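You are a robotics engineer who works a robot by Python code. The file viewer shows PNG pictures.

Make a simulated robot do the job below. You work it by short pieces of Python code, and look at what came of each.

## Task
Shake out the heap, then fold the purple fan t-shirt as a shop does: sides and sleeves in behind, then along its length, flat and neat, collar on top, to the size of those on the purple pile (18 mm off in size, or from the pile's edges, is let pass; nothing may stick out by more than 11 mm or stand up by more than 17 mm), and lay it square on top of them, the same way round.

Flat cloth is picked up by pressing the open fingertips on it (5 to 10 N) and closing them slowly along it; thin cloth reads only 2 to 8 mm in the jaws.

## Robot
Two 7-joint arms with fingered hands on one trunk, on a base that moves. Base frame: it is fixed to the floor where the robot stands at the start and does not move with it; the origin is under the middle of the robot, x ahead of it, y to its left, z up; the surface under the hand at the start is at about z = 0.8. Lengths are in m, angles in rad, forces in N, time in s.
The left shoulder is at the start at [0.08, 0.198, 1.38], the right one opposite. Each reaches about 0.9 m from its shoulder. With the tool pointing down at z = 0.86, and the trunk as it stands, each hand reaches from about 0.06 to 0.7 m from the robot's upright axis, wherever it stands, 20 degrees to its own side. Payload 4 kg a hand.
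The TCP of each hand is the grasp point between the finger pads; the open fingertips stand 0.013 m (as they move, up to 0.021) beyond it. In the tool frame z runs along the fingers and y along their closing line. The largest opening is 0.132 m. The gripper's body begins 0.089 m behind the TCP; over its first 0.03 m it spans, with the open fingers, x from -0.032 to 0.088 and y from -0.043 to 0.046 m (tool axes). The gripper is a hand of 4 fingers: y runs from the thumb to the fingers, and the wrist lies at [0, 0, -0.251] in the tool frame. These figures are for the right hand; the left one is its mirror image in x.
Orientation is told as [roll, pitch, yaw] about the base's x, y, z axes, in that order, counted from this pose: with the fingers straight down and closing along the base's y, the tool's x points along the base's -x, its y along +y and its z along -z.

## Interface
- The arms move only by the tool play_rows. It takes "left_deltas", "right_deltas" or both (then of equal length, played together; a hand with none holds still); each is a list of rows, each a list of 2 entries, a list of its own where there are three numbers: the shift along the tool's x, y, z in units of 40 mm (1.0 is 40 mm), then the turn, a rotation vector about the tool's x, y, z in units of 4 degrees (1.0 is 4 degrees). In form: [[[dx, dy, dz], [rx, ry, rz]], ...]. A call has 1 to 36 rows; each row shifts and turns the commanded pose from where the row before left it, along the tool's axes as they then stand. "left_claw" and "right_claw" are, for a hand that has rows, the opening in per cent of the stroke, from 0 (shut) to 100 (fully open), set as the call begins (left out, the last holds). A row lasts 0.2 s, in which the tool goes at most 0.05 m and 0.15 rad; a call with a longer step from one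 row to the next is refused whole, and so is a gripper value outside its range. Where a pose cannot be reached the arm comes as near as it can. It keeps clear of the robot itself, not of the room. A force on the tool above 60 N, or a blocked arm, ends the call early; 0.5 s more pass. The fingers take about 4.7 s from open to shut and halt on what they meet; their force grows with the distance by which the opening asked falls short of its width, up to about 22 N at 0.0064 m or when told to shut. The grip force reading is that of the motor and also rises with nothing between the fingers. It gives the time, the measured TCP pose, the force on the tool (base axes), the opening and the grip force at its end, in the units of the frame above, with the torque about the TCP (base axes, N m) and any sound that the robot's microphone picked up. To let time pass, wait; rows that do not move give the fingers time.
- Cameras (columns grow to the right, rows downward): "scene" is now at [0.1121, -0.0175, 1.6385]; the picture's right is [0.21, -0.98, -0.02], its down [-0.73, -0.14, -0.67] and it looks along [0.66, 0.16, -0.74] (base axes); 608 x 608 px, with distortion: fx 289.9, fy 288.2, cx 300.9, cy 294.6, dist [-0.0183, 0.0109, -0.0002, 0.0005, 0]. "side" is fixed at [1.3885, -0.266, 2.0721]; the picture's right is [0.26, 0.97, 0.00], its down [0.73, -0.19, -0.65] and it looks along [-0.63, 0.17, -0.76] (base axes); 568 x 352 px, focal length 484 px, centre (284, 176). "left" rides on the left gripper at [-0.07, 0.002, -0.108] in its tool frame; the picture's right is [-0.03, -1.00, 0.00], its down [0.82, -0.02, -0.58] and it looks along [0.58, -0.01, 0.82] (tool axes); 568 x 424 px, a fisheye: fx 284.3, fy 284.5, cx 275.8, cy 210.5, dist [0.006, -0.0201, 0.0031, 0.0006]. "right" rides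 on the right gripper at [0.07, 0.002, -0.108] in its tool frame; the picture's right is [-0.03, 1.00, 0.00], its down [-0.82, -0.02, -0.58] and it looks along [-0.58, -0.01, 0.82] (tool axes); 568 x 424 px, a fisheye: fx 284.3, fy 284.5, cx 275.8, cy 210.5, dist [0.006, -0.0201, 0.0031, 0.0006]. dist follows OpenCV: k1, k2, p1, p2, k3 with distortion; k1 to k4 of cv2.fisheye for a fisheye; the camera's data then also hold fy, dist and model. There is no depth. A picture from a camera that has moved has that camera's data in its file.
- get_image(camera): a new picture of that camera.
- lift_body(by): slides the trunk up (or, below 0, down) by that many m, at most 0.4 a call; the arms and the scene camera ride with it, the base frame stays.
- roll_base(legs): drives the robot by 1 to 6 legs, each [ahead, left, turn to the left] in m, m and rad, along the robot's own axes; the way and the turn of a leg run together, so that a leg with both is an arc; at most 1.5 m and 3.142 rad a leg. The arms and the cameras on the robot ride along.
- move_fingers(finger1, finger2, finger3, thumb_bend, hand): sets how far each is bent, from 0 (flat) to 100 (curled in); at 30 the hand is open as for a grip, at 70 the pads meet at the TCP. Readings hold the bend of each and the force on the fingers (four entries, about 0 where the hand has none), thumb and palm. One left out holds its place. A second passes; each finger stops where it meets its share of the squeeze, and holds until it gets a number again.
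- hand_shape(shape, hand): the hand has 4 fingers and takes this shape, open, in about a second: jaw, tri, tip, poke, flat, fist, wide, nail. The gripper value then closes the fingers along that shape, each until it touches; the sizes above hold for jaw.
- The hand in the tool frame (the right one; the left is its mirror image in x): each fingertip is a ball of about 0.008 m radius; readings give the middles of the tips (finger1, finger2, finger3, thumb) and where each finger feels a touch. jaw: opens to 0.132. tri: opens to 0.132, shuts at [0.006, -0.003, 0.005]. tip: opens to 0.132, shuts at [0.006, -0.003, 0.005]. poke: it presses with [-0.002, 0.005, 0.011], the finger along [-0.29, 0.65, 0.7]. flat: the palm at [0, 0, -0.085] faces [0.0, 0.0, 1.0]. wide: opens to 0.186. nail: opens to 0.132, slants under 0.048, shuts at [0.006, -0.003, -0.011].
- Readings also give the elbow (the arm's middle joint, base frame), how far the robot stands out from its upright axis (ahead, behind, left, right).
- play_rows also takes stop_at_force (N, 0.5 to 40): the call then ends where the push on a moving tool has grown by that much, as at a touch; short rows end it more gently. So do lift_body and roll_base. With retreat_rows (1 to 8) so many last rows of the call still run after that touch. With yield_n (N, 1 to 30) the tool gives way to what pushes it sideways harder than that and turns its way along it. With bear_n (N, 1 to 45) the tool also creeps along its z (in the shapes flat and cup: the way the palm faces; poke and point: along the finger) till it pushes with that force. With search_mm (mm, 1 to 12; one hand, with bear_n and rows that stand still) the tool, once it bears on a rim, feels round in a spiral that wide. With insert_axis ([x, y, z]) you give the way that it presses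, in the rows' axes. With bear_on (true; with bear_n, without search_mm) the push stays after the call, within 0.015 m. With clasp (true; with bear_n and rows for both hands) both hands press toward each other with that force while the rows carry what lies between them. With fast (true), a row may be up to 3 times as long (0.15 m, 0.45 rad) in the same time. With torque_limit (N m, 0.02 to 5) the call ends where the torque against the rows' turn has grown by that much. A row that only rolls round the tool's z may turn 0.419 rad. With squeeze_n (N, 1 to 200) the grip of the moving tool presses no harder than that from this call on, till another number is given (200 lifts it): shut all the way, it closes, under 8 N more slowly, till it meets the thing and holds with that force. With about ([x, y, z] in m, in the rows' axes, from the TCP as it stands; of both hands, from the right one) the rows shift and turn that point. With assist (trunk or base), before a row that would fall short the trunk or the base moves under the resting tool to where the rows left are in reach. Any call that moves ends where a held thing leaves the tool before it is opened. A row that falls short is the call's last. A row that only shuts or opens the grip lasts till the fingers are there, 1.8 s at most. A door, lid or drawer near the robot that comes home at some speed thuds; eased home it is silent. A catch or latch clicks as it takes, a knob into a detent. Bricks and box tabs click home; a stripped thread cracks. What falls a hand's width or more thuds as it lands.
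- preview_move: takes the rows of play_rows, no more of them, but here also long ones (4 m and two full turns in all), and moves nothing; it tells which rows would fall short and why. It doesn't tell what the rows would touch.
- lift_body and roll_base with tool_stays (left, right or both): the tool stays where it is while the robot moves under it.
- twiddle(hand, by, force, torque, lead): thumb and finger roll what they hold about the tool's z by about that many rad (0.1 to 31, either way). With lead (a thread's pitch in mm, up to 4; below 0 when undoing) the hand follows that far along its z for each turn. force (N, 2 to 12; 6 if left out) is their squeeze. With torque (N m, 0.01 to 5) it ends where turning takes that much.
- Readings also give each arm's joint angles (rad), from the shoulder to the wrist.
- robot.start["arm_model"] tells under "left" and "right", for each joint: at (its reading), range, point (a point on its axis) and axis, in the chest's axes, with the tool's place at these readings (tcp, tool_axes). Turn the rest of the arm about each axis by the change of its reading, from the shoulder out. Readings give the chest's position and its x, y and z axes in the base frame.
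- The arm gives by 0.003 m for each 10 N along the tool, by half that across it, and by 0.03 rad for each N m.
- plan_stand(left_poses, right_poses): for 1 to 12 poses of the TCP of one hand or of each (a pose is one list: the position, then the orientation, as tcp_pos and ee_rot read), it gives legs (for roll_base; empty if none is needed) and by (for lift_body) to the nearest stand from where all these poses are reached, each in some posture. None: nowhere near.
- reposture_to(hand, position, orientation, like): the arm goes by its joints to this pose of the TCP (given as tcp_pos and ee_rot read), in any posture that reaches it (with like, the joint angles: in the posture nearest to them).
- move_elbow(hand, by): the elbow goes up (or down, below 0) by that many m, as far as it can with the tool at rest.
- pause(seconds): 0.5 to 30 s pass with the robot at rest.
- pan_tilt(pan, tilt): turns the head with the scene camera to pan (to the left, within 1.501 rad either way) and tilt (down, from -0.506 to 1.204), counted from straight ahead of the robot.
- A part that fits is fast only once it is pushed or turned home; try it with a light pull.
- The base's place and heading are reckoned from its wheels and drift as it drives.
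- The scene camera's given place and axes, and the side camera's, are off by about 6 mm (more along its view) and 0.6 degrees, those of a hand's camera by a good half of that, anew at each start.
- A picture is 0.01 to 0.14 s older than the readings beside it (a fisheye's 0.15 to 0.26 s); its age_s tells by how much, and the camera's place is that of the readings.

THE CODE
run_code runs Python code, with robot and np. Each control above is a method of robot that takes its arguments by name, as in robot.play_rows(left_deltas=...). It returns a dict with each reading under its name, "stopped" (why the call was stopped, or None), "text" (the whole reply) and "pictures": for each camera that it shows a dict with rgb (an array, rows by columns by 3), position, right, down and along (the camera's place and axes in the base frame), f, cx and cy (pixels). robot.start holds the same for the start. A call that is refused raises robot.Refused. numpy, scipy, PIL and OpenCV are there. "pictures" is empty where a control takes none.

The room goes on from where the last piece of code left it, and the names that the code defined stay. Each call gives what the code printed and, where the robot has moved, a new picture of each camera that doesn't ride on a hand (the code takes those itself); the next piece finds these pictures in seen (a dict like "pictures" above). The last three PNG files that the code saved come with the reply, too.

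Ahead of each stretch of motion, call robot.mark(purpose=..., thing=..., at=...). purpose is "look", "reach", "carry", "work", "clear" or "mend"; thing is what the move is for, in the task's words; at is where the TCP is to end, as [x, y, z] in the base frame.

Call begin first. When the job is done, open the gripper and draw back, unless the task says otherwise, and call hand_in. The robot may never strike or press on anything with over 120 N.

Request:
begin()

```text
The code runs in /workdir/runs/start0.
t: 0.0
left_tcp_pos: [0.3435, 0.1759, 1.0309]
left_ee_rot: [0.0, -0.009, 0.002]
left_ft_force: [0.0, 0.0, 0.0]
left_wrist_torque: [0.0, 0.0, 0.0]
left_gripper_width: 0.1319
left_gripper_force: 0.1
left_shape: jaw
left_bend: [30.0, 30.0, 30.0, 30.0]
left_finger forces: [0.0, 0.0, 0.0, 0.0, 0.0, 0.1]
left_fingertips: [[-0.0182, 0.0735, 0.0055], [0.0175, 0.0741, 0.0049], [0.018, -0.0741, 0.0052], [-0.018, -0.0738, 0.0055]]
left_joint angles: [0.023, -1.087, 1.635, 1.466, 2.033, 2.681, -2.712]
left_elbow: [0.05, 0.197, 1.177]
right_tcp_pos: [0.3556, -0.1527, 1.0301]
right_ee_rot: [0.002, -0.005, 0.0]
right_ft_force: [0.0, 0.0, 0.0]
right_wrist_torque: [0.0, 0.0, 0.0]
right_gripper_width: 0.1319
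right_gripper_force: 0.1
right_shape: jaw
right_bend: [30.0, 30.0, 30.0, 30.0]
right_finger forces: [0.0, 0.0, 0.0, 0.0, 0.0, 0.1]
right_fingertips: [[0.0178, 0.074, 0.0046], [-0.0176, 0.0741, 0.0051], [-0.018, -0.0737, 0.0055], [0.0178, -0.0744, 0.0048]]
right_joint angles: [-0.257, -0.927, 1.587, 1.407, 1.805, 2.88, 0.503]
right_elbow: [0.077, -0.198, 1.168]
trunk travel left (down, up): [-0.789, 0.051]
robot x, y, heading: [0.0017, -0.0004, -0.003]
stands out: [0.44, 0.28, 0.27, 0.32]
chest position: [0.001, -0.0295, 1.3825]
chest axes: [[1.0, 0.0, -0.0007], [0.0, 0.9998, 0.0214], [0.0007, -0.0214, 0.9998]]
head pan, tilt: [0.213, 0.836]
at 0 s; pictures: scene, side
```

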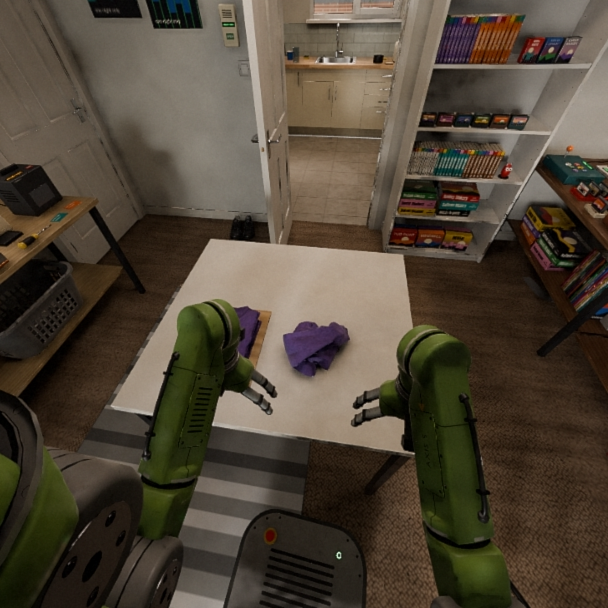

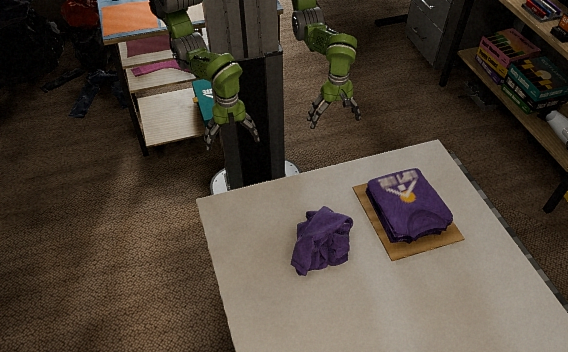

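```python
import numpy as np, cv2, json
from PIL import Image
print(robot.start.keys())
for k,v in robot.start.items():
    if k not in('pictures','text'): print(k, v)
P={}
for c in ['scene','side','left','right']:
    r=robot.get_image(camera=c)
    print(r.keys())
    p=r['pictures'][c]; P[c]=p
    print(c,{k:v for k,v in p.items() if k!='rgb'})
def up(img,box,s,name):
    x0,y0,x1,y1=box
    im=cv2.resize(img[y0:y1,x0:x1],None,fx=s,fy=s,interpolation=cv2.INTER_CUBIC)
    Image.fromarray(im).save(name)
up(P['side']['rgb'],(270,130,500,300),5,'a.png')
Image.fromarray(np.hstack([P['left']['rgb'],P['right']['rgb']])).save('b.png')
up(P['scene']['rgb'],(100,220,430,470),3,'c.png')
```

```text
dict_keys(['stopped', 'text', 't', 'left_tcp_pos', 'left_ee_rot', 'left_ft_force', 'left_wrist_torque', 'left_gripper_width', 'left_gripper_force', 'left_shape', 'left_bend', 'left_finger forces', 'left_fingertips', 'left_joint angles', 'left_elbow', 'right_tcp_pos', 'right_ee_rot', 'right_ft_force', 'right_wrist_torque', 'right_gripper_width', 'right_gripper_force', 'right_shape', 'right_bend', 'right_finger forces', 'right_fingertips', 'right_joint angles', 'right_elbow', 'trunk travel left (down, up)', 'robot x, y, heading', 'stands out', 'chest position', 'chest axes', 'head pan, tilt', 'pictures', 'arm_model'])
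stopped None
t 0.0
left_tcp_pos [0.3435, 0.1759, 1.0309]
left_ee_rot [0.0, -0.009, 0.002]
left_ft_force [0.0, 0.0, 0.0]
left_wrist_torque [0.0, 0.0, 0.0]
left_gripper_width 0.1319
left_gripper_force 0.1
left_shape jaw
left_bend [30.0, 30.0, 30.0, 30.0]
left_finger forces [0.0, 0.0, 0.0, 0.0, 0.0, 0.1]
left_fingertips [[-0.0182, 0.0735, 0.0055], [0.0175, 0.0741, 0.0049], [0.018, -0.0741, 0.0052], [-0.018, -0.0738, 0.0055]]
left_joint angles [0.023, -1.087, 1.635, 1.466, 2.033, 2.681, -2.712]
left_elbow [0.05, 0.197, 1.177]
right_tcp_pos [0.3556, -0.1527, 1.0301]
right_ee_rot [0.002, -0.005, 0.0]
right_ft_force [0.0, 0.0, 0.0]
right_wrist_torque [0.0, 0.0, 0.0]
right_gripper_width 0.1319
right_gripper_force 0.1
right_shape jaw
right_bend [30.0, 30.0, 30.0, 30.0]
right_finger forces [0.0, 0.0, 0.0, 0.0, 0.0, 0.1]
right_fingertips [[0.0178, 0.074, 0.0046], [-0.0176, 0.0741, 0.0051], [-0.018, -0.0737, 0.0055], [0.0178, -0.0744, 0.0048]]
right_joint angles [-0.257, -0.927, 1.587, 1.407, 1.805, 2.88, 0.503]
right_elbow [0.077, -0.198, 1.168]
trunk travel left (down, up) [-0.789, 0.051]
robot x, y, heading [0.0017, -0.0004, -0.003]
stands out [0.44, 0.28, 0.27, 0.32]
chest position [0.001, -0.0295, 1.3825]
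chest axes [[1.0, 0.0, -0.0007], [0.0, 0.9998, 0.0214], [0.0007, -0.0214, 0.9998]]
head pan, tilt [0.213, 0.836]
arm_model {'left': {'at': [0.02217, -1.08682, 1.63468, 1.46625, 2.03401, 2.6803, -2.71311], 'range': [[-1.8675, 1.8675], [-1.15192, 2.16421], [-0.45379, 1.65806], [0.03491, 2.56563], [-2.86234, 2.86234], [-2.86234, 2.86234], [-3.00197, 3.00197]], 'point': [[0.079, 0.2291, 0.0927], [0.079, 0.2269, -0.0074], [-0.0695, 0.222, -0.0855], [0.0488, 0.2219, -0.2101], [0.1524, 0.2244, -0.2007], [0.3397, 0.2305, -0.1117], [0.3404, 0.2275, -0.1817]], 'axis': [[-0.0007, 0.0214, 0.9998], [0.0222, -0.9995, 0.0214], [0.0222, -0.9995, 0.0214], [0.0222, -0.9995, 0.0214], [-0.9029, -0.0293, -0.4289], [-0.7928, 0.3796, 0.4768], [-0.0094, 0.0432, 0.999]], 'slides': [False, False, False, False, False, False, False], 'tcp': [0.3421, 0.2196, -0.3628], 'tool_axes': [[-1.0, -0.0018, -0.0093], [-0.0014, 0.9991, -0.0432], [0.0094, -0.0432, -0.999]]}, 'right': {'at': [-0.25639, -0.92729, 1.58616, 1.40726, 1.80537, 2.87944, 0.50318], 'range': [[-1.8675, 1.8675], [-1.15192, 2.16421], [-0.45379, 1.65806], [0.03491, 2.56563], [-2.86234, 2.86234], [-2.86234, 2.86234], [-3.00197, 3.00197]], 'point': [[0.079, -0.1659, 0.1011], [0.079, -0.168, 0.0011], [-0.0509, -0.2043, -0.099], [0.0762, -0.1733, -0.2103], [0.1759, -0.1469, -0.1961], [0.3524, -0.0985, -0.0984], [0.3529, -0.1013, -0.1684]], 'axis': [[0.0007, -0.0214, -0.9998], [0.2536, -0.9671, 0.0209], [0.2536, -0.9671, 0.0209], [0.2536, -0.9671, 0.0209], [0.8508, 0.2333, 0.4709], [0.7621, 0.397, -0.5114], [0.007, -0.0407, -0.9991]], 'slides': [False, False, False, False, False, False, False], 'tcp': [0.3541, -0.1087, -0.3496], 'tool_axes': [[-1.0, -0.0001, -0.007], [0.0002, 0.9992, -0.0407], [0.007, -0.0407, -0.9991]]}}
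dict_keys(['stopped', 'text', 'taken', 'pictures'])
scene {'position': array([ 0.1121, -0.0175,  1.6385]), 'right': array([ 0.211 , -0.9773, -0.0211]), 'down': array([-0.7255, -0.1421, -0.6734]), 'along': array([ 0.6551,  0.1574, -0.739 ]), 'f': 289.9, 'cx': 300.9, 'cy': 294.6, 'fy': 288.2, 'dist': array([-0.0183,  0.0109, -0.0002,  0.0005,  0.    ]), 'model': 'radial', 'age_s': 0.036}
dict_keys(['stopped', 'text', 'taken', 'pictures'])
side {'position': array([ 1.3885, -0.266 ,  2.0721]), 'right': array([0.2552, 0.9669, 0.    ]), 'down': array([ 0.7333, -0.1935, -0.6518]), 'along': array([-0.6302,  0.1663, -0.7584]), 'f': 483.6, 'cx': 284.0, 'cy': 176.0, 'age_s': 0.074}
dict_keys(['stopped', 'text', 'taken', 'pictures'])
left {'position': array([0.4124, 0.178 , 1.139 ]), 'right': array([ 2.460e-02, -9.997e-01,  5.000e-04]), 'down': array([-0.8203, -0.0198,  0.5716]), 'along': array([-0.5713, -0.0145, -0.8206]), 'f': 284.3, 'cx': 275.8, 'cy': 210.5, 'fy': 284.5, 'dist': array([ 0.006 , -0.0201,  0.0031,  0.0006]), 'model': 'fisheye', 'age_s': 0.187}
dict_keys(['stopped', 'text', 'taken', 'pictures'])
right {'position': array([ 0.285 , -0.151 ,  1.1388]), 'right': array([0.0281, 0.9996, 0.0021]), 'down': array([ 0.813 , -0.0241,  0.5817]), 'along': array([ 0.5816, -0.0147, -0.8134]), 'f': 284.3, 'cx': 275.8, 'cy': 210.5, 'fy': 284.5, 'dist': array([ 0.006 , -0.0201,  0.0031,  0.0006]), 'model': 'fisheye', 'age_s': 0.234}
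at 0 s; pictures: a.png, b.png, c.png
```

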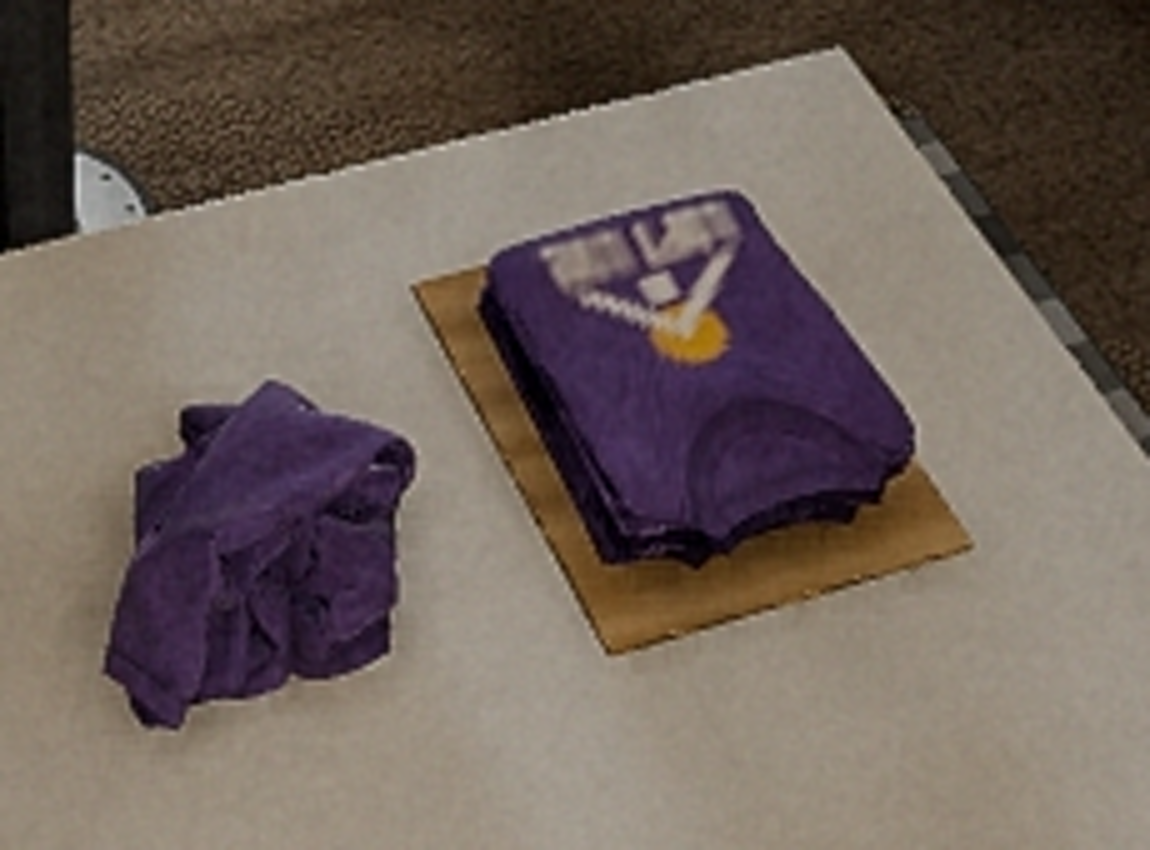

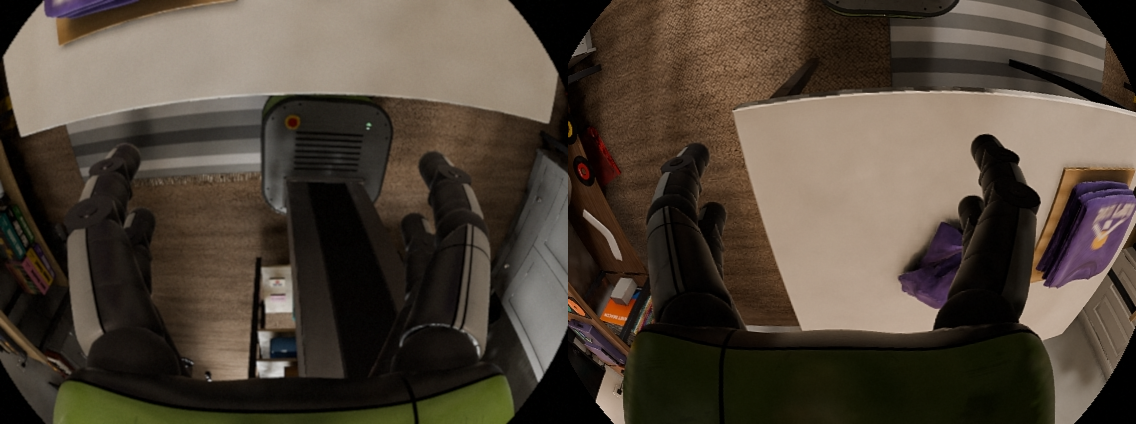

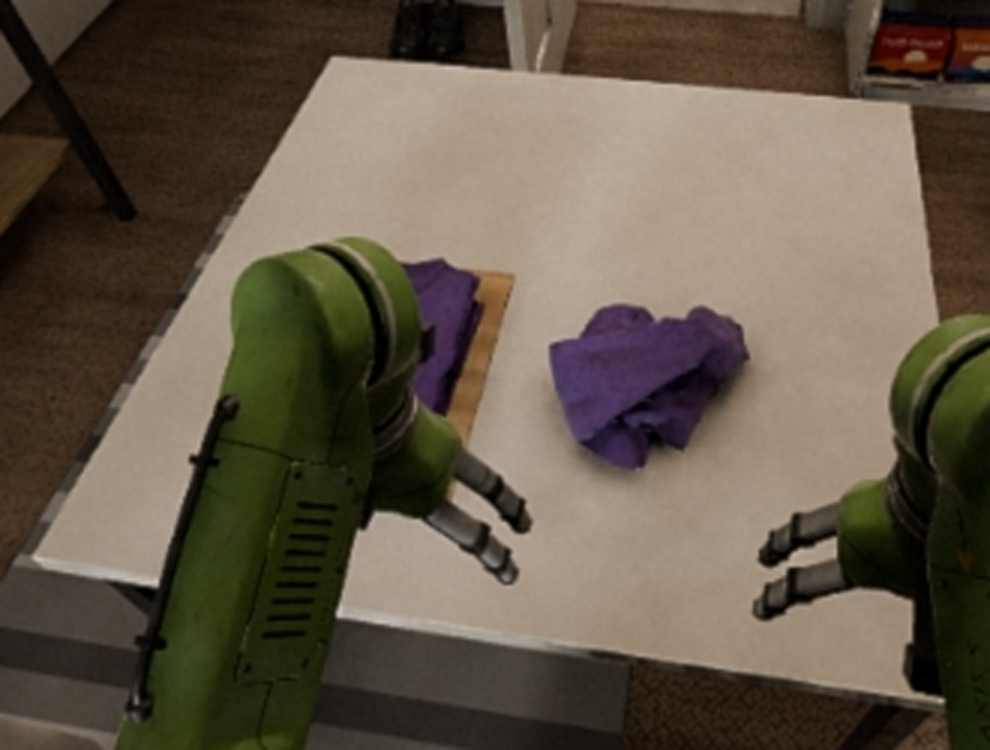

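```python
from scipy.spatial.transform import Rotation as Rot
def proj(p,X):
    X=np.asarray(X,float); d=X-p['position']
    x=d@p['right']; y=d@p['down']; z=d@p['along']
    fx=p['f']; fy=p.get('fy',fx); m=p.get('model')
    if m=='fisheye':
        r=np.hypot(x,y); th=np.arctan2(r,z); k=p['dist']
        td=th*(1+k[0]*th**2+k[1]*th**4+k[2]*th**6+k[3]*th**8)
        a=td*x/np.maximum(r,1e-9); b=td*y/np.maximum(r,1e-9)
    else:
        a=x/z; b=y/z
        if m=='radial':
            k1,k2,p1,p2,k3=p['dist']; r2=a*a+b*b; g=1+k1*r2+k2*r2**2+k3*r2**3
            a,b=a*g+2*p1*a*b+p2*(r2+2*a*a), b*g+p1*(r2+2*b*b)+2*p2*a*b
    return np.stack([fx*a+p['cx'],fy*b+p['cy']],-1)
def ray(p,u,v):
    fx=p['f']; fy=p.get('fy',fx); m=p.get('model')
    K=np.array([[fx,0,p['cx']],[0,fy,p['cy']],[0,0,1.]])
    pt=np.array([[[u,v]]],float)
    if m=='fisheye':
        a=(u-p['cx'])/fx;b=(v-p['cy'])/fy; td=np.hypot(a,b); th=td;k=p['dist']
        for _ in range(30): th=td/(1+k[0]*th**2+k[1]*th**4+k[2]*th**6+k[3]*th**8)
        d=np.sin(th)*(a*p['right']+b*p['down'])/max(td,1e-9)+np.cos(th)*p['along']
        return d/np.linalg.norm(d)
    elif m=='radial': a,b=cv2.undistortPoints(pt,K,np.array(p['dist']))[0,0]
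    else: a=(u-p['cx'])/fx;b=(v-p['cy'])/fy
    d=a*p['right']+b*p['down']+p['along']; return d/np.linalg.norm(d)
def bp(p,u,v,z):
    d=ray(p,u,v); return p['position']+d*(z-p['position'][2])/d[2]
def tri(*obs):
    A=np.zeros((3,3));b=np.zeros(3)
    for p,u,v in obs:
        d=ray(p,u,v);M=np.eye(3)-np.outer(d,d);A+=M;b+=M@p['position']
    X=np.linalg.solve(A,b)
    return X,[float(np.linalg.norm(np.cross(X-p['position'],ray(p,u,v)))) for p,u,v in obs]
def ortho(p,z=0.8,xr=(0.25,1.25),yr=(-0.4,0.75),res=0.001,grid=0.1,gain=1.0):
    xs=np.arange(xr[1],xr[0],-res); ys=np.arange(yr[1],yr[0],-res)
    X,Y=np.meshgrid(xs,ys,indexing='ij')
    uv=proj(p,np.stack([X,Y,np.full_like(X,z)],-1)).astype(np.float32)
    im=cv2.remap(p['rgb'],uv[...,0],uv[...,1],cv2.INTER_CUBIC)
    if gain!=1: im=(255*(im/255.)**(1/gain)).astype(np.uint8)
    im=np.ascontiguousarray(im)
    if grid:
        ov=im.copy()
        for x in np.arange(np.ceil(xr[0]/grid)*grid,xr[1],grid):
            r=int(round((xr[1]-x)/res)); cv2.line(ov,(0,r),(im.shape[1],r),(0,255,255),1); cv2.putText(im,'%.2f'%x,(2,r-2),0,0.45,(255,255,0),1);cv2.putText(ov,'%.2f'%x,(2,r-2),0,0.45,(255,255,0),1)
        for y in np.arange(np.ceil(yr[0]/grid)*grid,yr[1],grid):
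            c=int(round((yr[1]-y)/res)); cv2.line(ov,(c,0),(c,im.shape[0]),(0,255,255),1); cv2.putText(im,'%.2f'%y,(c+2,12),0,0.45,(255,255,0),1);cv2.putText(ov,'%.2f'%y,(c+2,12),0,0.45,(255,255,0),1)
        im=cv2.addWeighted(im,0.75,ov,0.25,0)
    return im
def save(im,n): Image.fromarray(im).save(n)
def pic(c): return robot.get_image(camera=c)['pictures'][c]
def avgpic(c,n=6):
    ps=[pic(c) for _ in range(n)]; p=dict(ps[0]); p['rgb']=np.mean([q['rgb'] for q in ps],0).round().astype(np.uint8); return p
P={c:avgpic(c) for c in ['scene','side','left','right']}
P0=dict(P)
save(ortho(P['side']),'a.png');save(ortho(P['scene']),'b.png');save(ortho(P['right']),'c.png')
print(tri((P['side'],196,199),(P['scene'],414,453),(P['right'],733-568,111)))
print(tri((P['side'],438,140),(P['scene'],111,406)))
print(tri((P['side'],270+610/5,130+655/5),(P['scene'],100+515/3,220+274/3),(P['right'],1030-568,281)))
```

```text
(array([ 0.36398317, -0.27691146,  0.80555634]), [0.019676336586982326, 0.03174319912999629, 0.012716402763906471])
(array([0.30873644, 0.61045605, 0.80401474]), [0.0029994144872285567, 0.002999414487229062])
(array([0.73977326, 0.24806489, 0.80291143]), [0.00734102924831241, 0.007514345169105864, 0.009915697612595642])
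at 0 s; pictures: a.png, b.png, c.png
```

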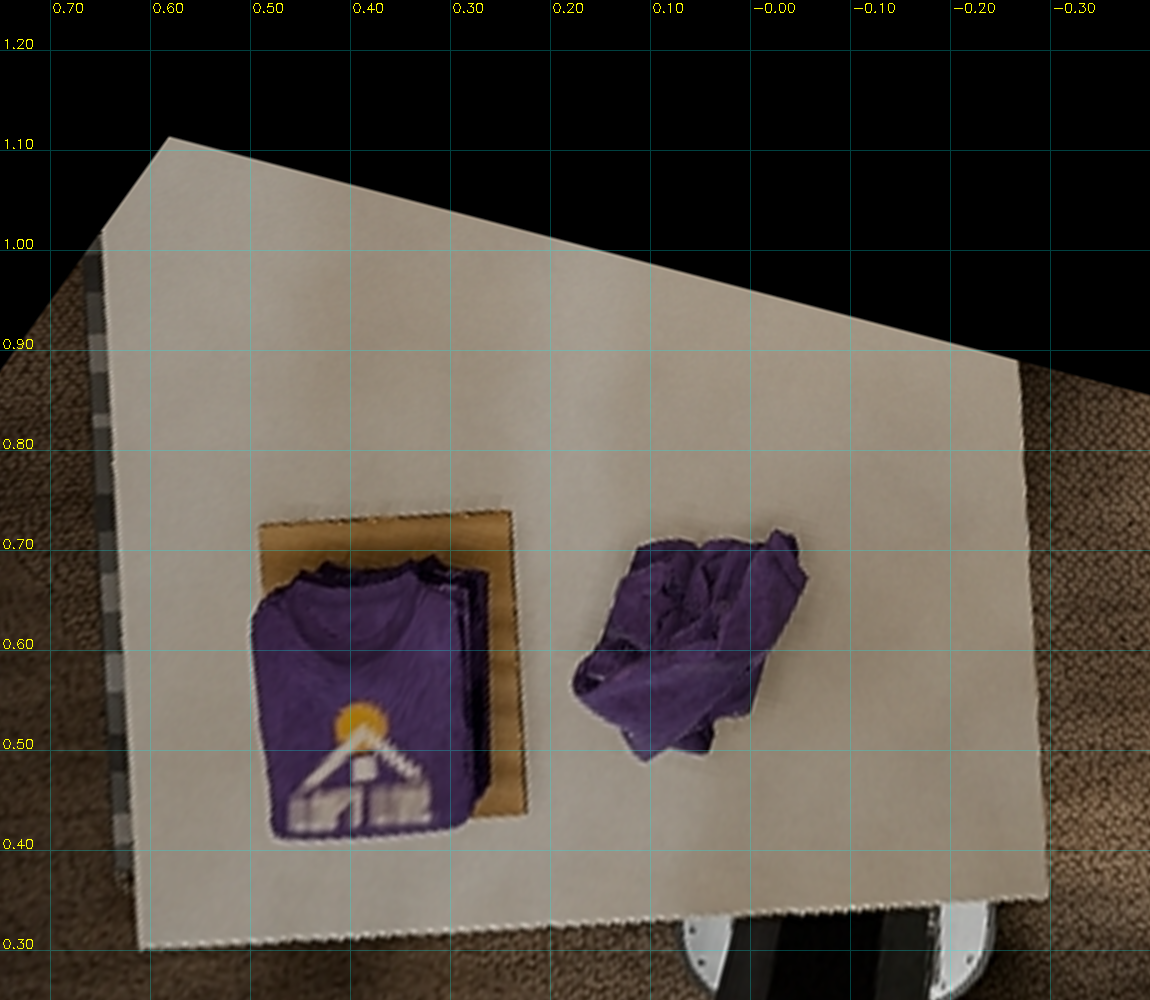

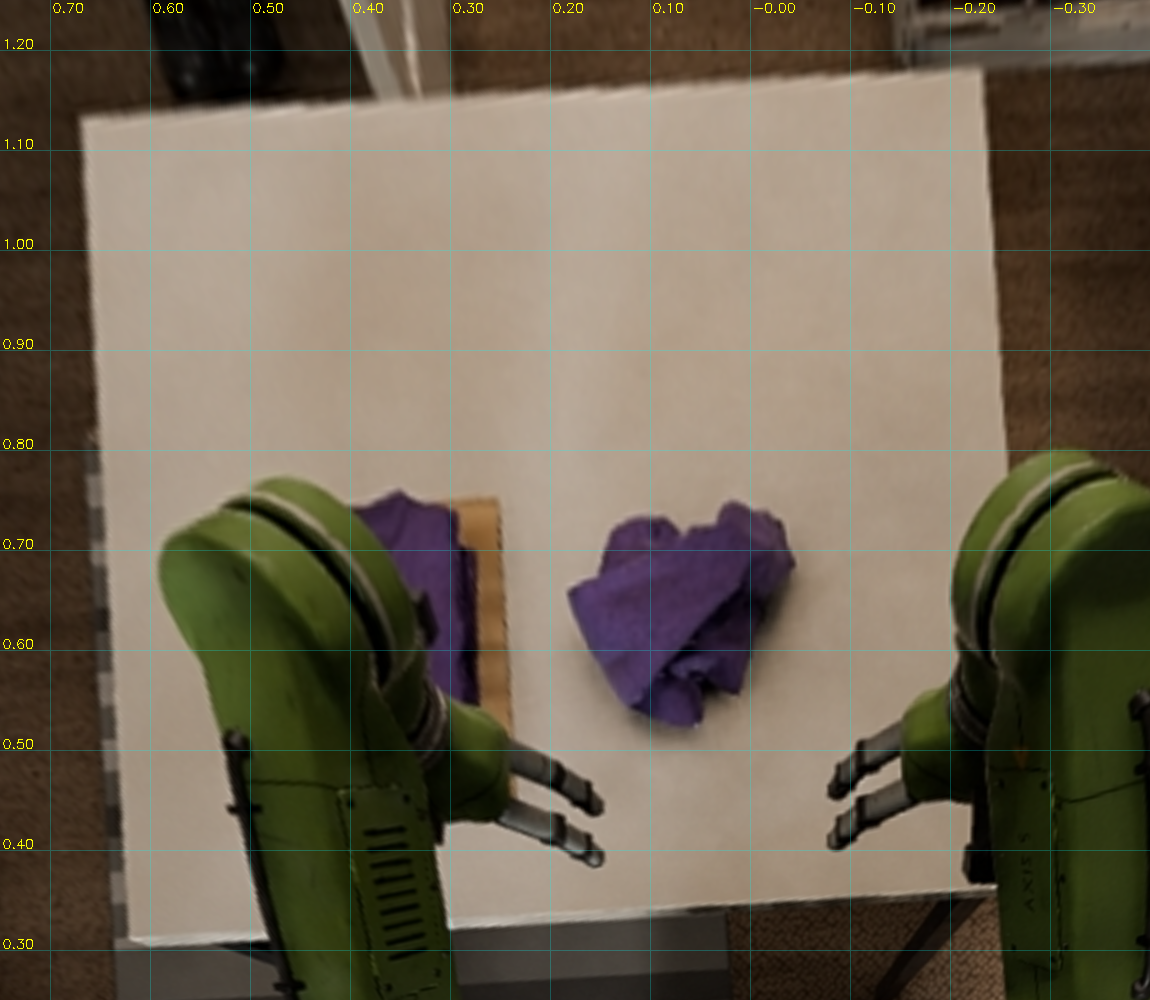

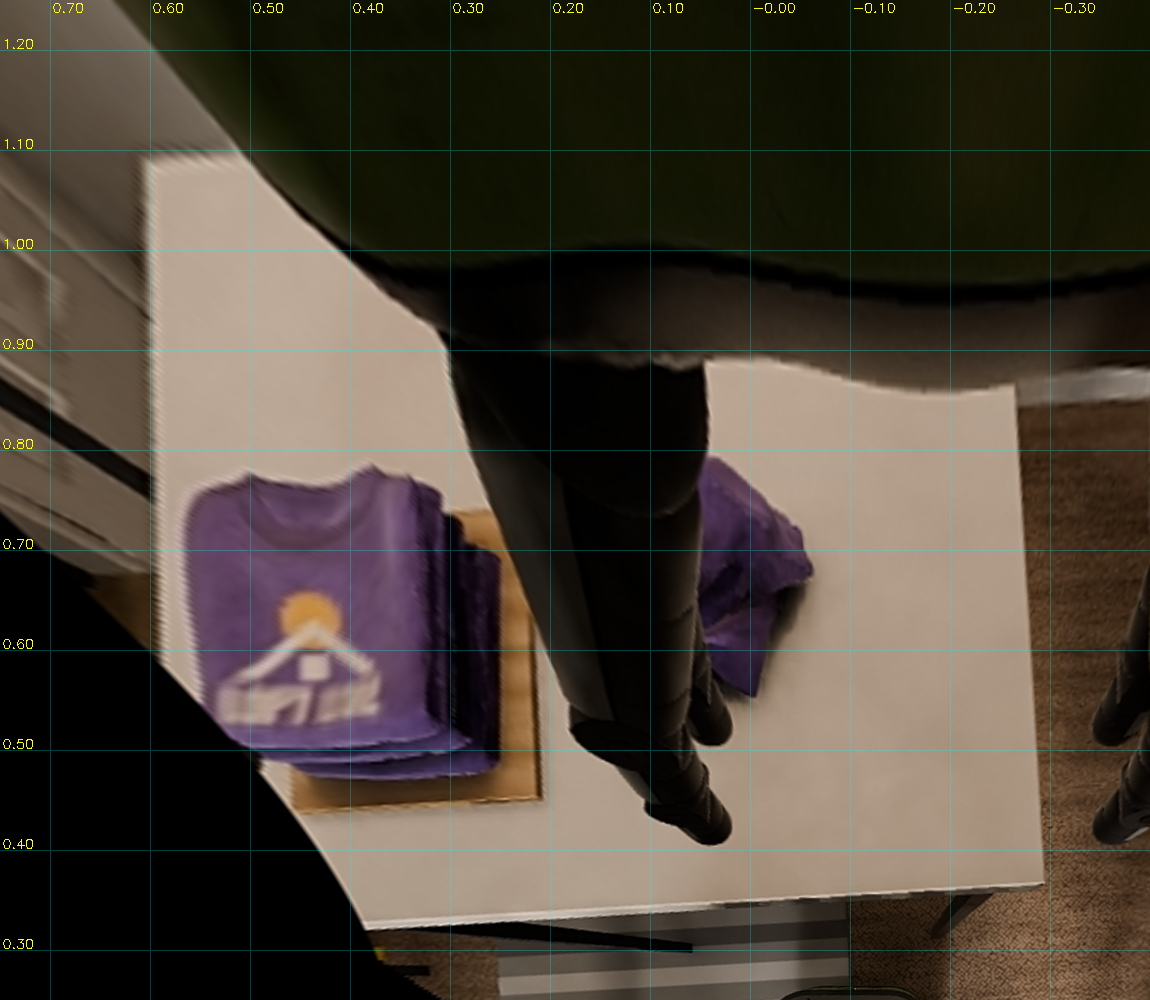

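```python
def zoom(p,box,s,gamma=1.6):
    img=p['rgb'] if isinstance(p,dict) else p
    x0,y0,x1,y1=box
    im=cv2.resize(img[y0:y1,x0:x1],None,fx=s,fy=s,interpolation=cv2.INTER_CUBIC)
    im=(255*(im/255.)**(1/gamma)).astype(np.uint8).copy()
    st=10 if (x1-x0)<=130 else (20 if (x1-x0)<=300 else 50)
    for u in range((x0//st+1)*st,x1,st):
        c=int((u-x0+0.5)*s); cv2.line(im,(c,0),(c,8),(255,255,0),1); cv2.putText(im,str(u),(c-12,20),0,0.4,(255,255,0),1)
    for v in range((y0//st+1)*st,y1,st):
        r=int((v-y0+0.5)*s); cv2.line(im,(0,r),(8,r),(255,255,0),1); cv2.putText(im,str(v),(10,r+4),0,0.4,(255,255,0),1)
    return im
S=avgpic('side',16); C=avgpic('scene',16)
save(zoom(S,(280,195,370,285),11,1.9),'a.png'); save(zoom(C,(272,305,362,390),11,1.9),'b.png')
save(zoom(S,(345,155,475,270),8,1.6),'c.png')
```

```text
at 0 s; pictures: a.png, b.png, c.png
```

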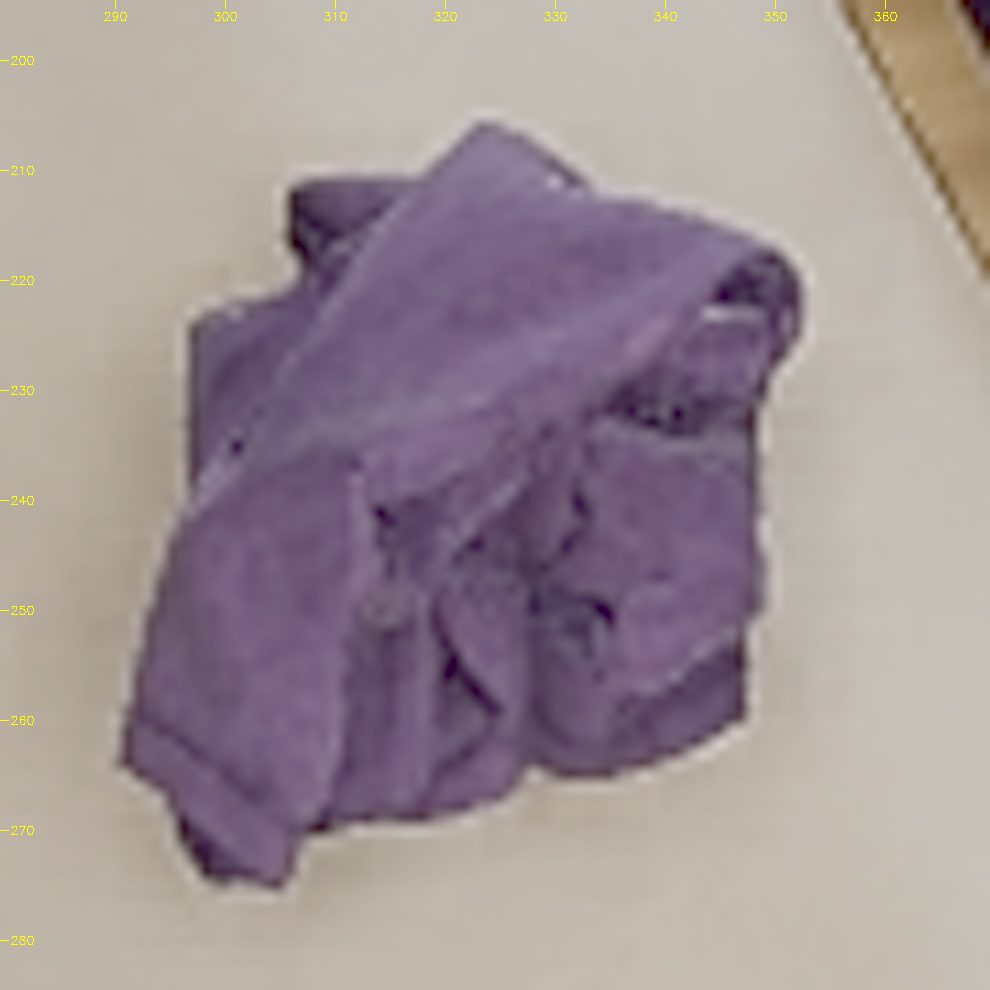

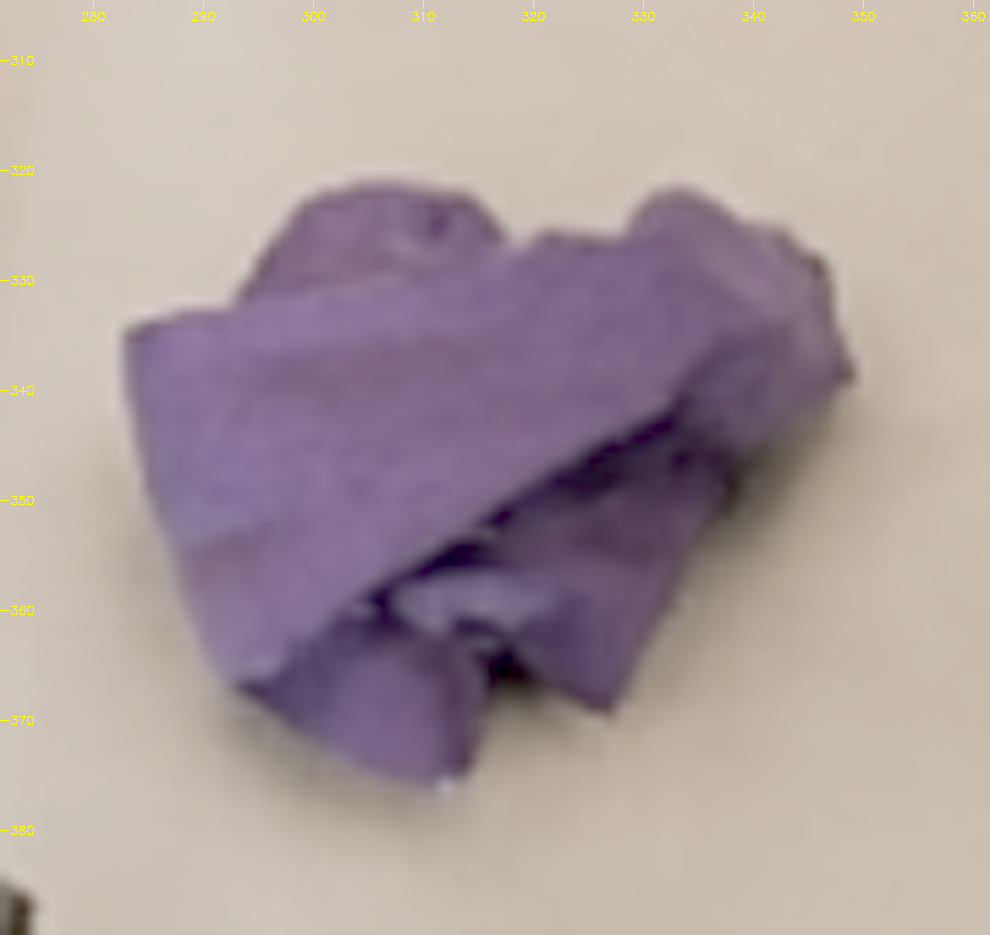

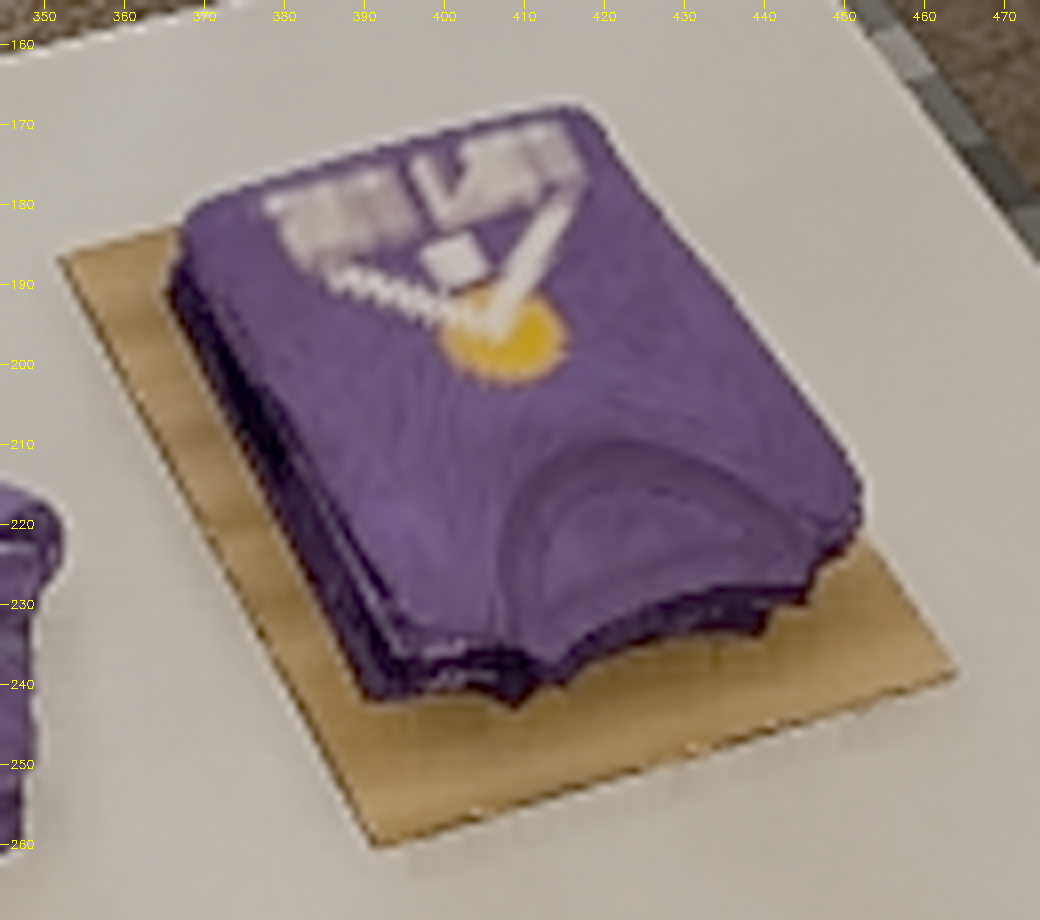

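```python
R0=np.diag([-1.,1,-1])
def RR(roll=0,pitch=0,yaw=0): return Rot.from_euler('xyz',[roll,pitch,yaw]).as_matrix()@R0
def RD(roll=0,pitch=0,yaw=0): return RR(*np.radians([roll,pitch,yaw]))
def eul(R): return Rot.from_matrix(R@R0.T).as_euler('xyz')
ST={'r':robot.start}
def pose(h):
    r=ST['r']; return np.array(r[h+'_tcp_pos'],float),RR(*r[h+'_ee_rot'])
def show(r,full=False):
    ST['r']=r
    print('t',r['t'],'stopped',r['stopped'])
    for h in('left','right'):
        print(' ',h,r[h+'_tcp_pos'],np.degrees(r[h+'_ee_rot']).round(1).tolist(),'F',r[h+'_ft_force'],'w',r[h+'_gripper_width'],'g',r[h+'_gripper_force'],'ff',r[h+'_finger forces'],'q',r[h+'_joint angles'])
    if full: print(r['text'])
    return r
def torows(p,R,poses):
    rows=[]
    for q,Q in poses:
        rows.append([(R.T@(q-p)/0.04).round(4).tolist(),(np.degrees(Rot.from_matrix(R.T@Q).as_rotvec())/4).round(4).tolist()])
        p,R=q,Q
    return rows
def slerp(A,B,t): return A@Rot.from_rotvec(t*Rot.from_matrix(A.T@B).as_rotvec()).as_matrix()
def ang(A,B): return np.linalg.norm(Rot.from_matrix(A.T@B).as_rotvec())
def paths(W,v=0.04,w=0.13,start=None):
    # W: {hand:[(pos,R),...]} same number of way points per hand; synchronised
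    hs=list(W); cur={h:(start[h] if start else pose(h)) for h in hs}; out={h:[] for h in hs}
    for i in range(len(W[hs[0]])):
        tg={h:(np.array(W[h][i][0],float) if W[h][i][0] is not None else cur[h][0],W[h][i][1] if W[h][i][1] is not None else cur[h][1]) for h in hs}
        vi=v[i] if isinstance(v,(list,tuple)) else v
        n=max(1,*[int(np.ceil(max(np.linalg.norm(tg[h][0]-cur[h][0])/vi,ang(cur[h][1],tg[h][1])/w)-1e-6)) for h in hs])
        for h in hs:
            for k in range(1,n+1): out[h].append((cur[h][0]+(tg[h][0]-cur[h][0])*k/n,slerp(cur[h][1],tg[h][1],k/n)))
        cur=tg
    return out
def mkrows(W,v=0.04,w=0.13):
    o=paths(W,v,w); return {h+'_deltas':torows(*pose(h),o[h]) for h in o}
def go(W,v=0.04,w=0.13,full=False,**kw):
    rows=mkrows(W,v,w); n=len(next(iter(rows.values())))
    for i in range(0,n,36):
        r=robot.play_rows(**{k:x[i:i+36] for k,x in rows.items()},**kw); show(r,full)
        if r['stopped']: break
    return r
def prev(W,v=0.1,w=0.4):
    r=robot.preview_move(**mkrows(W,v,w)); print(r['text'][:900]); return r
Z=[[0,0,0],[0,0,0]]
print(tri((S,291,264),(C,349,339)), tri((S,352,220),(C,283,335)),tri((S,324,206),(C,293,367)),tri((S,305,275),(C,333,322)))
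prev({'right':[([0.58,-0.06,1.0],RD()),([0.66,-0.01,0.84],RD())]})
prev({'right':[([0.66,-0.01,0.84],RD()),([0.6,-0.05,1.2],RD(0,-30,0)),([0.55,-0.05,1.5],RD(0,-70,0))]})
print(robot.plan_stand(right_poses=[[0.9,-0.1,0.81,0,0,0]],left_poses=[[0.42,0.0,0.81,0,0,0]])['text'])
```

```text
(array([ 0.67838092, -0.05025435,  0.80770058]), [0.006591312799782207, 0.006591312799782229]) (array([0.61089088, 0.15957045, 0.86783988]), [0.00602752170819536, 0.006027521708195417]) (array([0.52000053, 0.10389751, 0.84168411]), [0.008760109159456013, 0.008760109159456015]) (array([ 0.72923206, -0.0045989 ,  0.8164772 ]), [0.023691901727540335, 0.023691901727540387])
right hand would fall short: row 5 (row 5: the arm is stretched; short by 0.033 m and 0.0 rad; the last pose is in reach with the trunk moved by -0.1 m; with assist the robot looks for a place from which the rows are in reach)
right fingertips at the last pose, as now bent (base frame): [[0.641, 0.066, 0.835], [0.677, 0.066, 0.835], [0.677, -0.082, 0.836], [0.641, -0.082, 0.836]]
right hand would fall short: row 4 (row 4: the arm is stretched; short by 0.027 m and 0.0 rad; another posture of the arm reaches the last pose; with assist the robot looks for a place from which the rows are in reach)
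right fingertips at the last pose, as now bent (base frame): [[0.546, 0.027, 1.481], [0.558, 0.027, 1.515], [0.558, -0.121, 1.516], [0.546, -0.121, 1.482]]
legs: [[0.375, 0.075, 0.0]]
by: -0.1
at 0 s; pictures: scene, side
```

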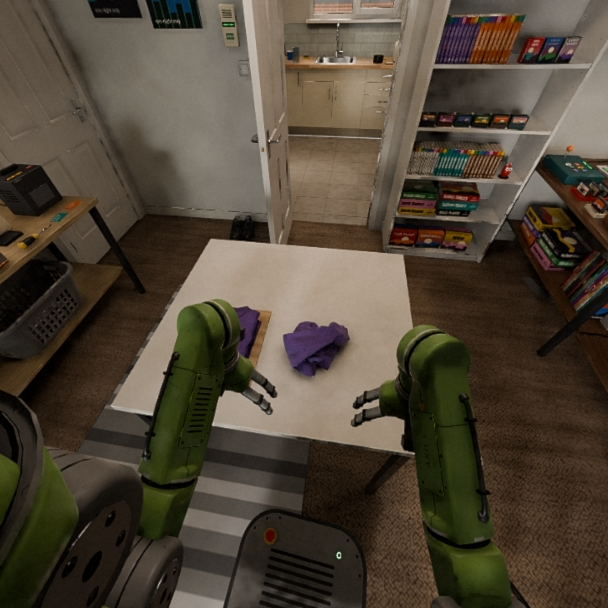

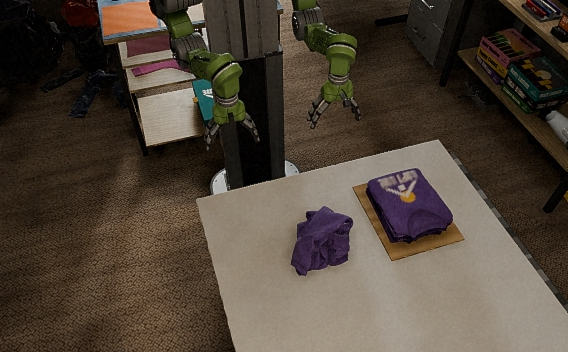

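```python
X,e=tri((P0['scene'],270,536),(P0['left'],292,122)); print(X,e)
for uv in[(287,181),(357,181)]: print(bp(P0['left'],*uv,X[2]))
print(bp(P0['scene'],305,511,X[2]))
AM=robot.start['arm_model']
def fk(h,q):
    m=AM[h]; R=np.eye(3); t=np.zeros(3); pts=[]
    for i in range(7):
        a=np.array(m['axis'][i]); a/=np.linalg.norm(a); c=np.array(m['point'][i])
        pts.append(R@c+t)
        Q=Rot.from_rotvec(a*(q[i]-m['at'][i])).as_matrix()
        t=t+R@(c-Q@c); R=R@Q
    return R@np.array(m['tcp'])+t, R@np.array(m['tool_axes']).T, np.array(pts)
from scipy.optimize import least_squares
def ik(h,p,R,chest,q0=None):
    m=AM[h]; rg=np.array(m['range']); q0=np.clip(np.array(q0 if q0 is not None else m['at']),rg[:,0]+1e-3,rg[:,1]-1e-3)
    CA=np.array(robot.start['chest axes']).T
    pc=CA.T@(np.array(p)-chest); Rc=CA.T@R
    def f(q):
        a,B,_=fk(h,q); return np.r_[a-pc,0.2*Rot.from_matrix(B.T@Rc).as_rotvec(),1e-4*(q-q0)]
    s=least_squares(f,q0,bounds=(rg[:,0],rg[:,1]),max_nfev=60)
    return s.x,np.linalg.norm(s.fun[:6])
ch=np.array(robot.start['chest position'])
print(fk('right',AM['right']['at'])[2])
for dz in(0,-0.1,-0.2):
  for pit in(0,-25):
    print(dz,pit,[(x,round(ik('right',[x,-0.1,0.81],RD(0,pit,0),ch+[0,0,dz])[1],3)) for x in(0.15,0.2,0.25,0.3,0.4,0.6,0.65,0.7,0.75,0.8)])
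```

```text
[0.13728434 0.12642287 0.25055523] [0.008915131246950812, 0.008915131246950755]
[-0.07712853  0.12552523  0.25055523]
[-0.06761555 -0.13130001  0.25055523]
[0.2335475  0.02281801 0.25055523]
[[ 0.079  -0.1659  0.1011]
 [ 0.079  -0.168   0.0011]
 [-0.0509 -0.2043 -0.099 ]
 [ 0.0762 -0.1733 -0.2103]
 [ 0.1759 -0.1469 -0.1961]
 [ 0.3524 -0.0985 -0.0984]
 [ 0.3529 -0.1013 -0.1684]]
0 0 [(0.15, np.float64(0.0)), (0.2, np.float64(0.0)), (0.25, np.float64(0.0)), (0.3, np.float64(0.0)), (0.4, np.float64(0.0)), (0.6, np.float64(0.0)), (0.65, np.float64(0.009)), (0.7, np.float64(0.039)), (0.75, np.float64(0.07)), (0.8, np.float64(0.103))]
0 -25 [(0.15, np.float64(0.004)), (0.2, np.float64(0.0)), (0.25, np.float64(0.0)), (0.3, np.float64(0.0)), (0.4, np.float64(0.0)), (0.6, np.float64(0.0)), (0.65, np.float64(0.0)), (0.7, np.float64(0.0)), (0.75, np.float64(0.016)), (0.8, np.float64(0.052))]
-0.1 0 [(0.15, np.float64(0.0)), (0.2, np.float64(0.0)), (0.25, np.float64(0.0)), (0.3, np.float64(0.0)), (0.4, np.float64(0.0)), (0.6, np.float64(0.0)), (0.65, np.float64(0.0)), (0.7, np.float64(0.011)), (0.75, np.float64(0.042)), (0.8, np.float64(0.074))]
-0.1 -25 [(0.15, np.float64(0.004)), (0.2, np.float64(0.0)), (0.25, np.float64(0.0)), (0.3, np.float64(0.0)), (0.4, np.float64(0.0)), (0.6, np.float64(0.0)), (0.65, np.float64(0.0)), (0.7, np.float64(0.0)), (0.75, np.float64(0.0)), (0.8, np.float64(0.015))]
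-0.2 0 [(0.15, np.float64(0.005)), (0.2, np.float64(0.005)), (0.25, np.float64(0.0)), (0.3, np.float64(0.0)), (0.4, np.float64(0.0)), (0.6, np.float64(0.0)), (0.65, np.float64(0.0)), (0.7, np.float64(0.0)), (0.75, np.float64(0.026)), (0.8, np.float64(0.057))]
-0.2 -25 [(0.15, np.float64(0.006)), (0.2, np.float64(0.0)), (0.25, np.float64(0.0)), (0.3, np.float64(0.0)), (0.4, np.float64(0.0)), (0.6, np.float64(0.0)), (0.65, np.float64(0.0)), (0.7, np.float64(0.0)), (0.75, np.float64(0.0)), (0.8, np.float64(0.0))]
at 0 s; pictures: none, as the robot has not moved
```

```python
save(zoom(C,(200,400,440,608),4,2.0),'a.png')
save(zoom(P0['right'],(120,0,568,180),2.5,2.0),'b.png')
print('foot',bp(C,368,491,0), bp(P0['right'],240,60,0), tri((C,368,491),(P0['right'],240,60)))
print('leg top',tri((C,400,460),(P0['right'],215,98)))
for uv in[(226,600),(368,600),(240,540),(358,540),(305,511)]: print(uv,bp(C,*uv,0.25))
print('left leg',bp(P0['right'],442,63,0))
```

```text
foot [ 0.39255452 -0.24515914  0.        ] [ 0.38310209 -0.28939372  0.        ] (array([ 0.38633057, -0.26568212,  0.0123941 ]), [0.022499615742122815, 0.022499615742122732])
leg top (array([ 0.43789914, -0.29925972,  0.43798075]), [0.006166142114926584, 0.006166142114926607])
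(226, 600) [-0.0544912  0.2316551  0.25     ]
(368, 600) [ 0.04574327 -0.22763153  0.25      ]
(240, 540) [0.09871474 0.23927251 0.25      ]
(358, 540) [ 0.19006705 -0.18375001  0.25      ]
(305, 511) [0.23359608 0.02283414 0.25      ]
left leg [0.34670945 0.55966467 0.        ]
at 0 s; pictures: a.png, b.png
```

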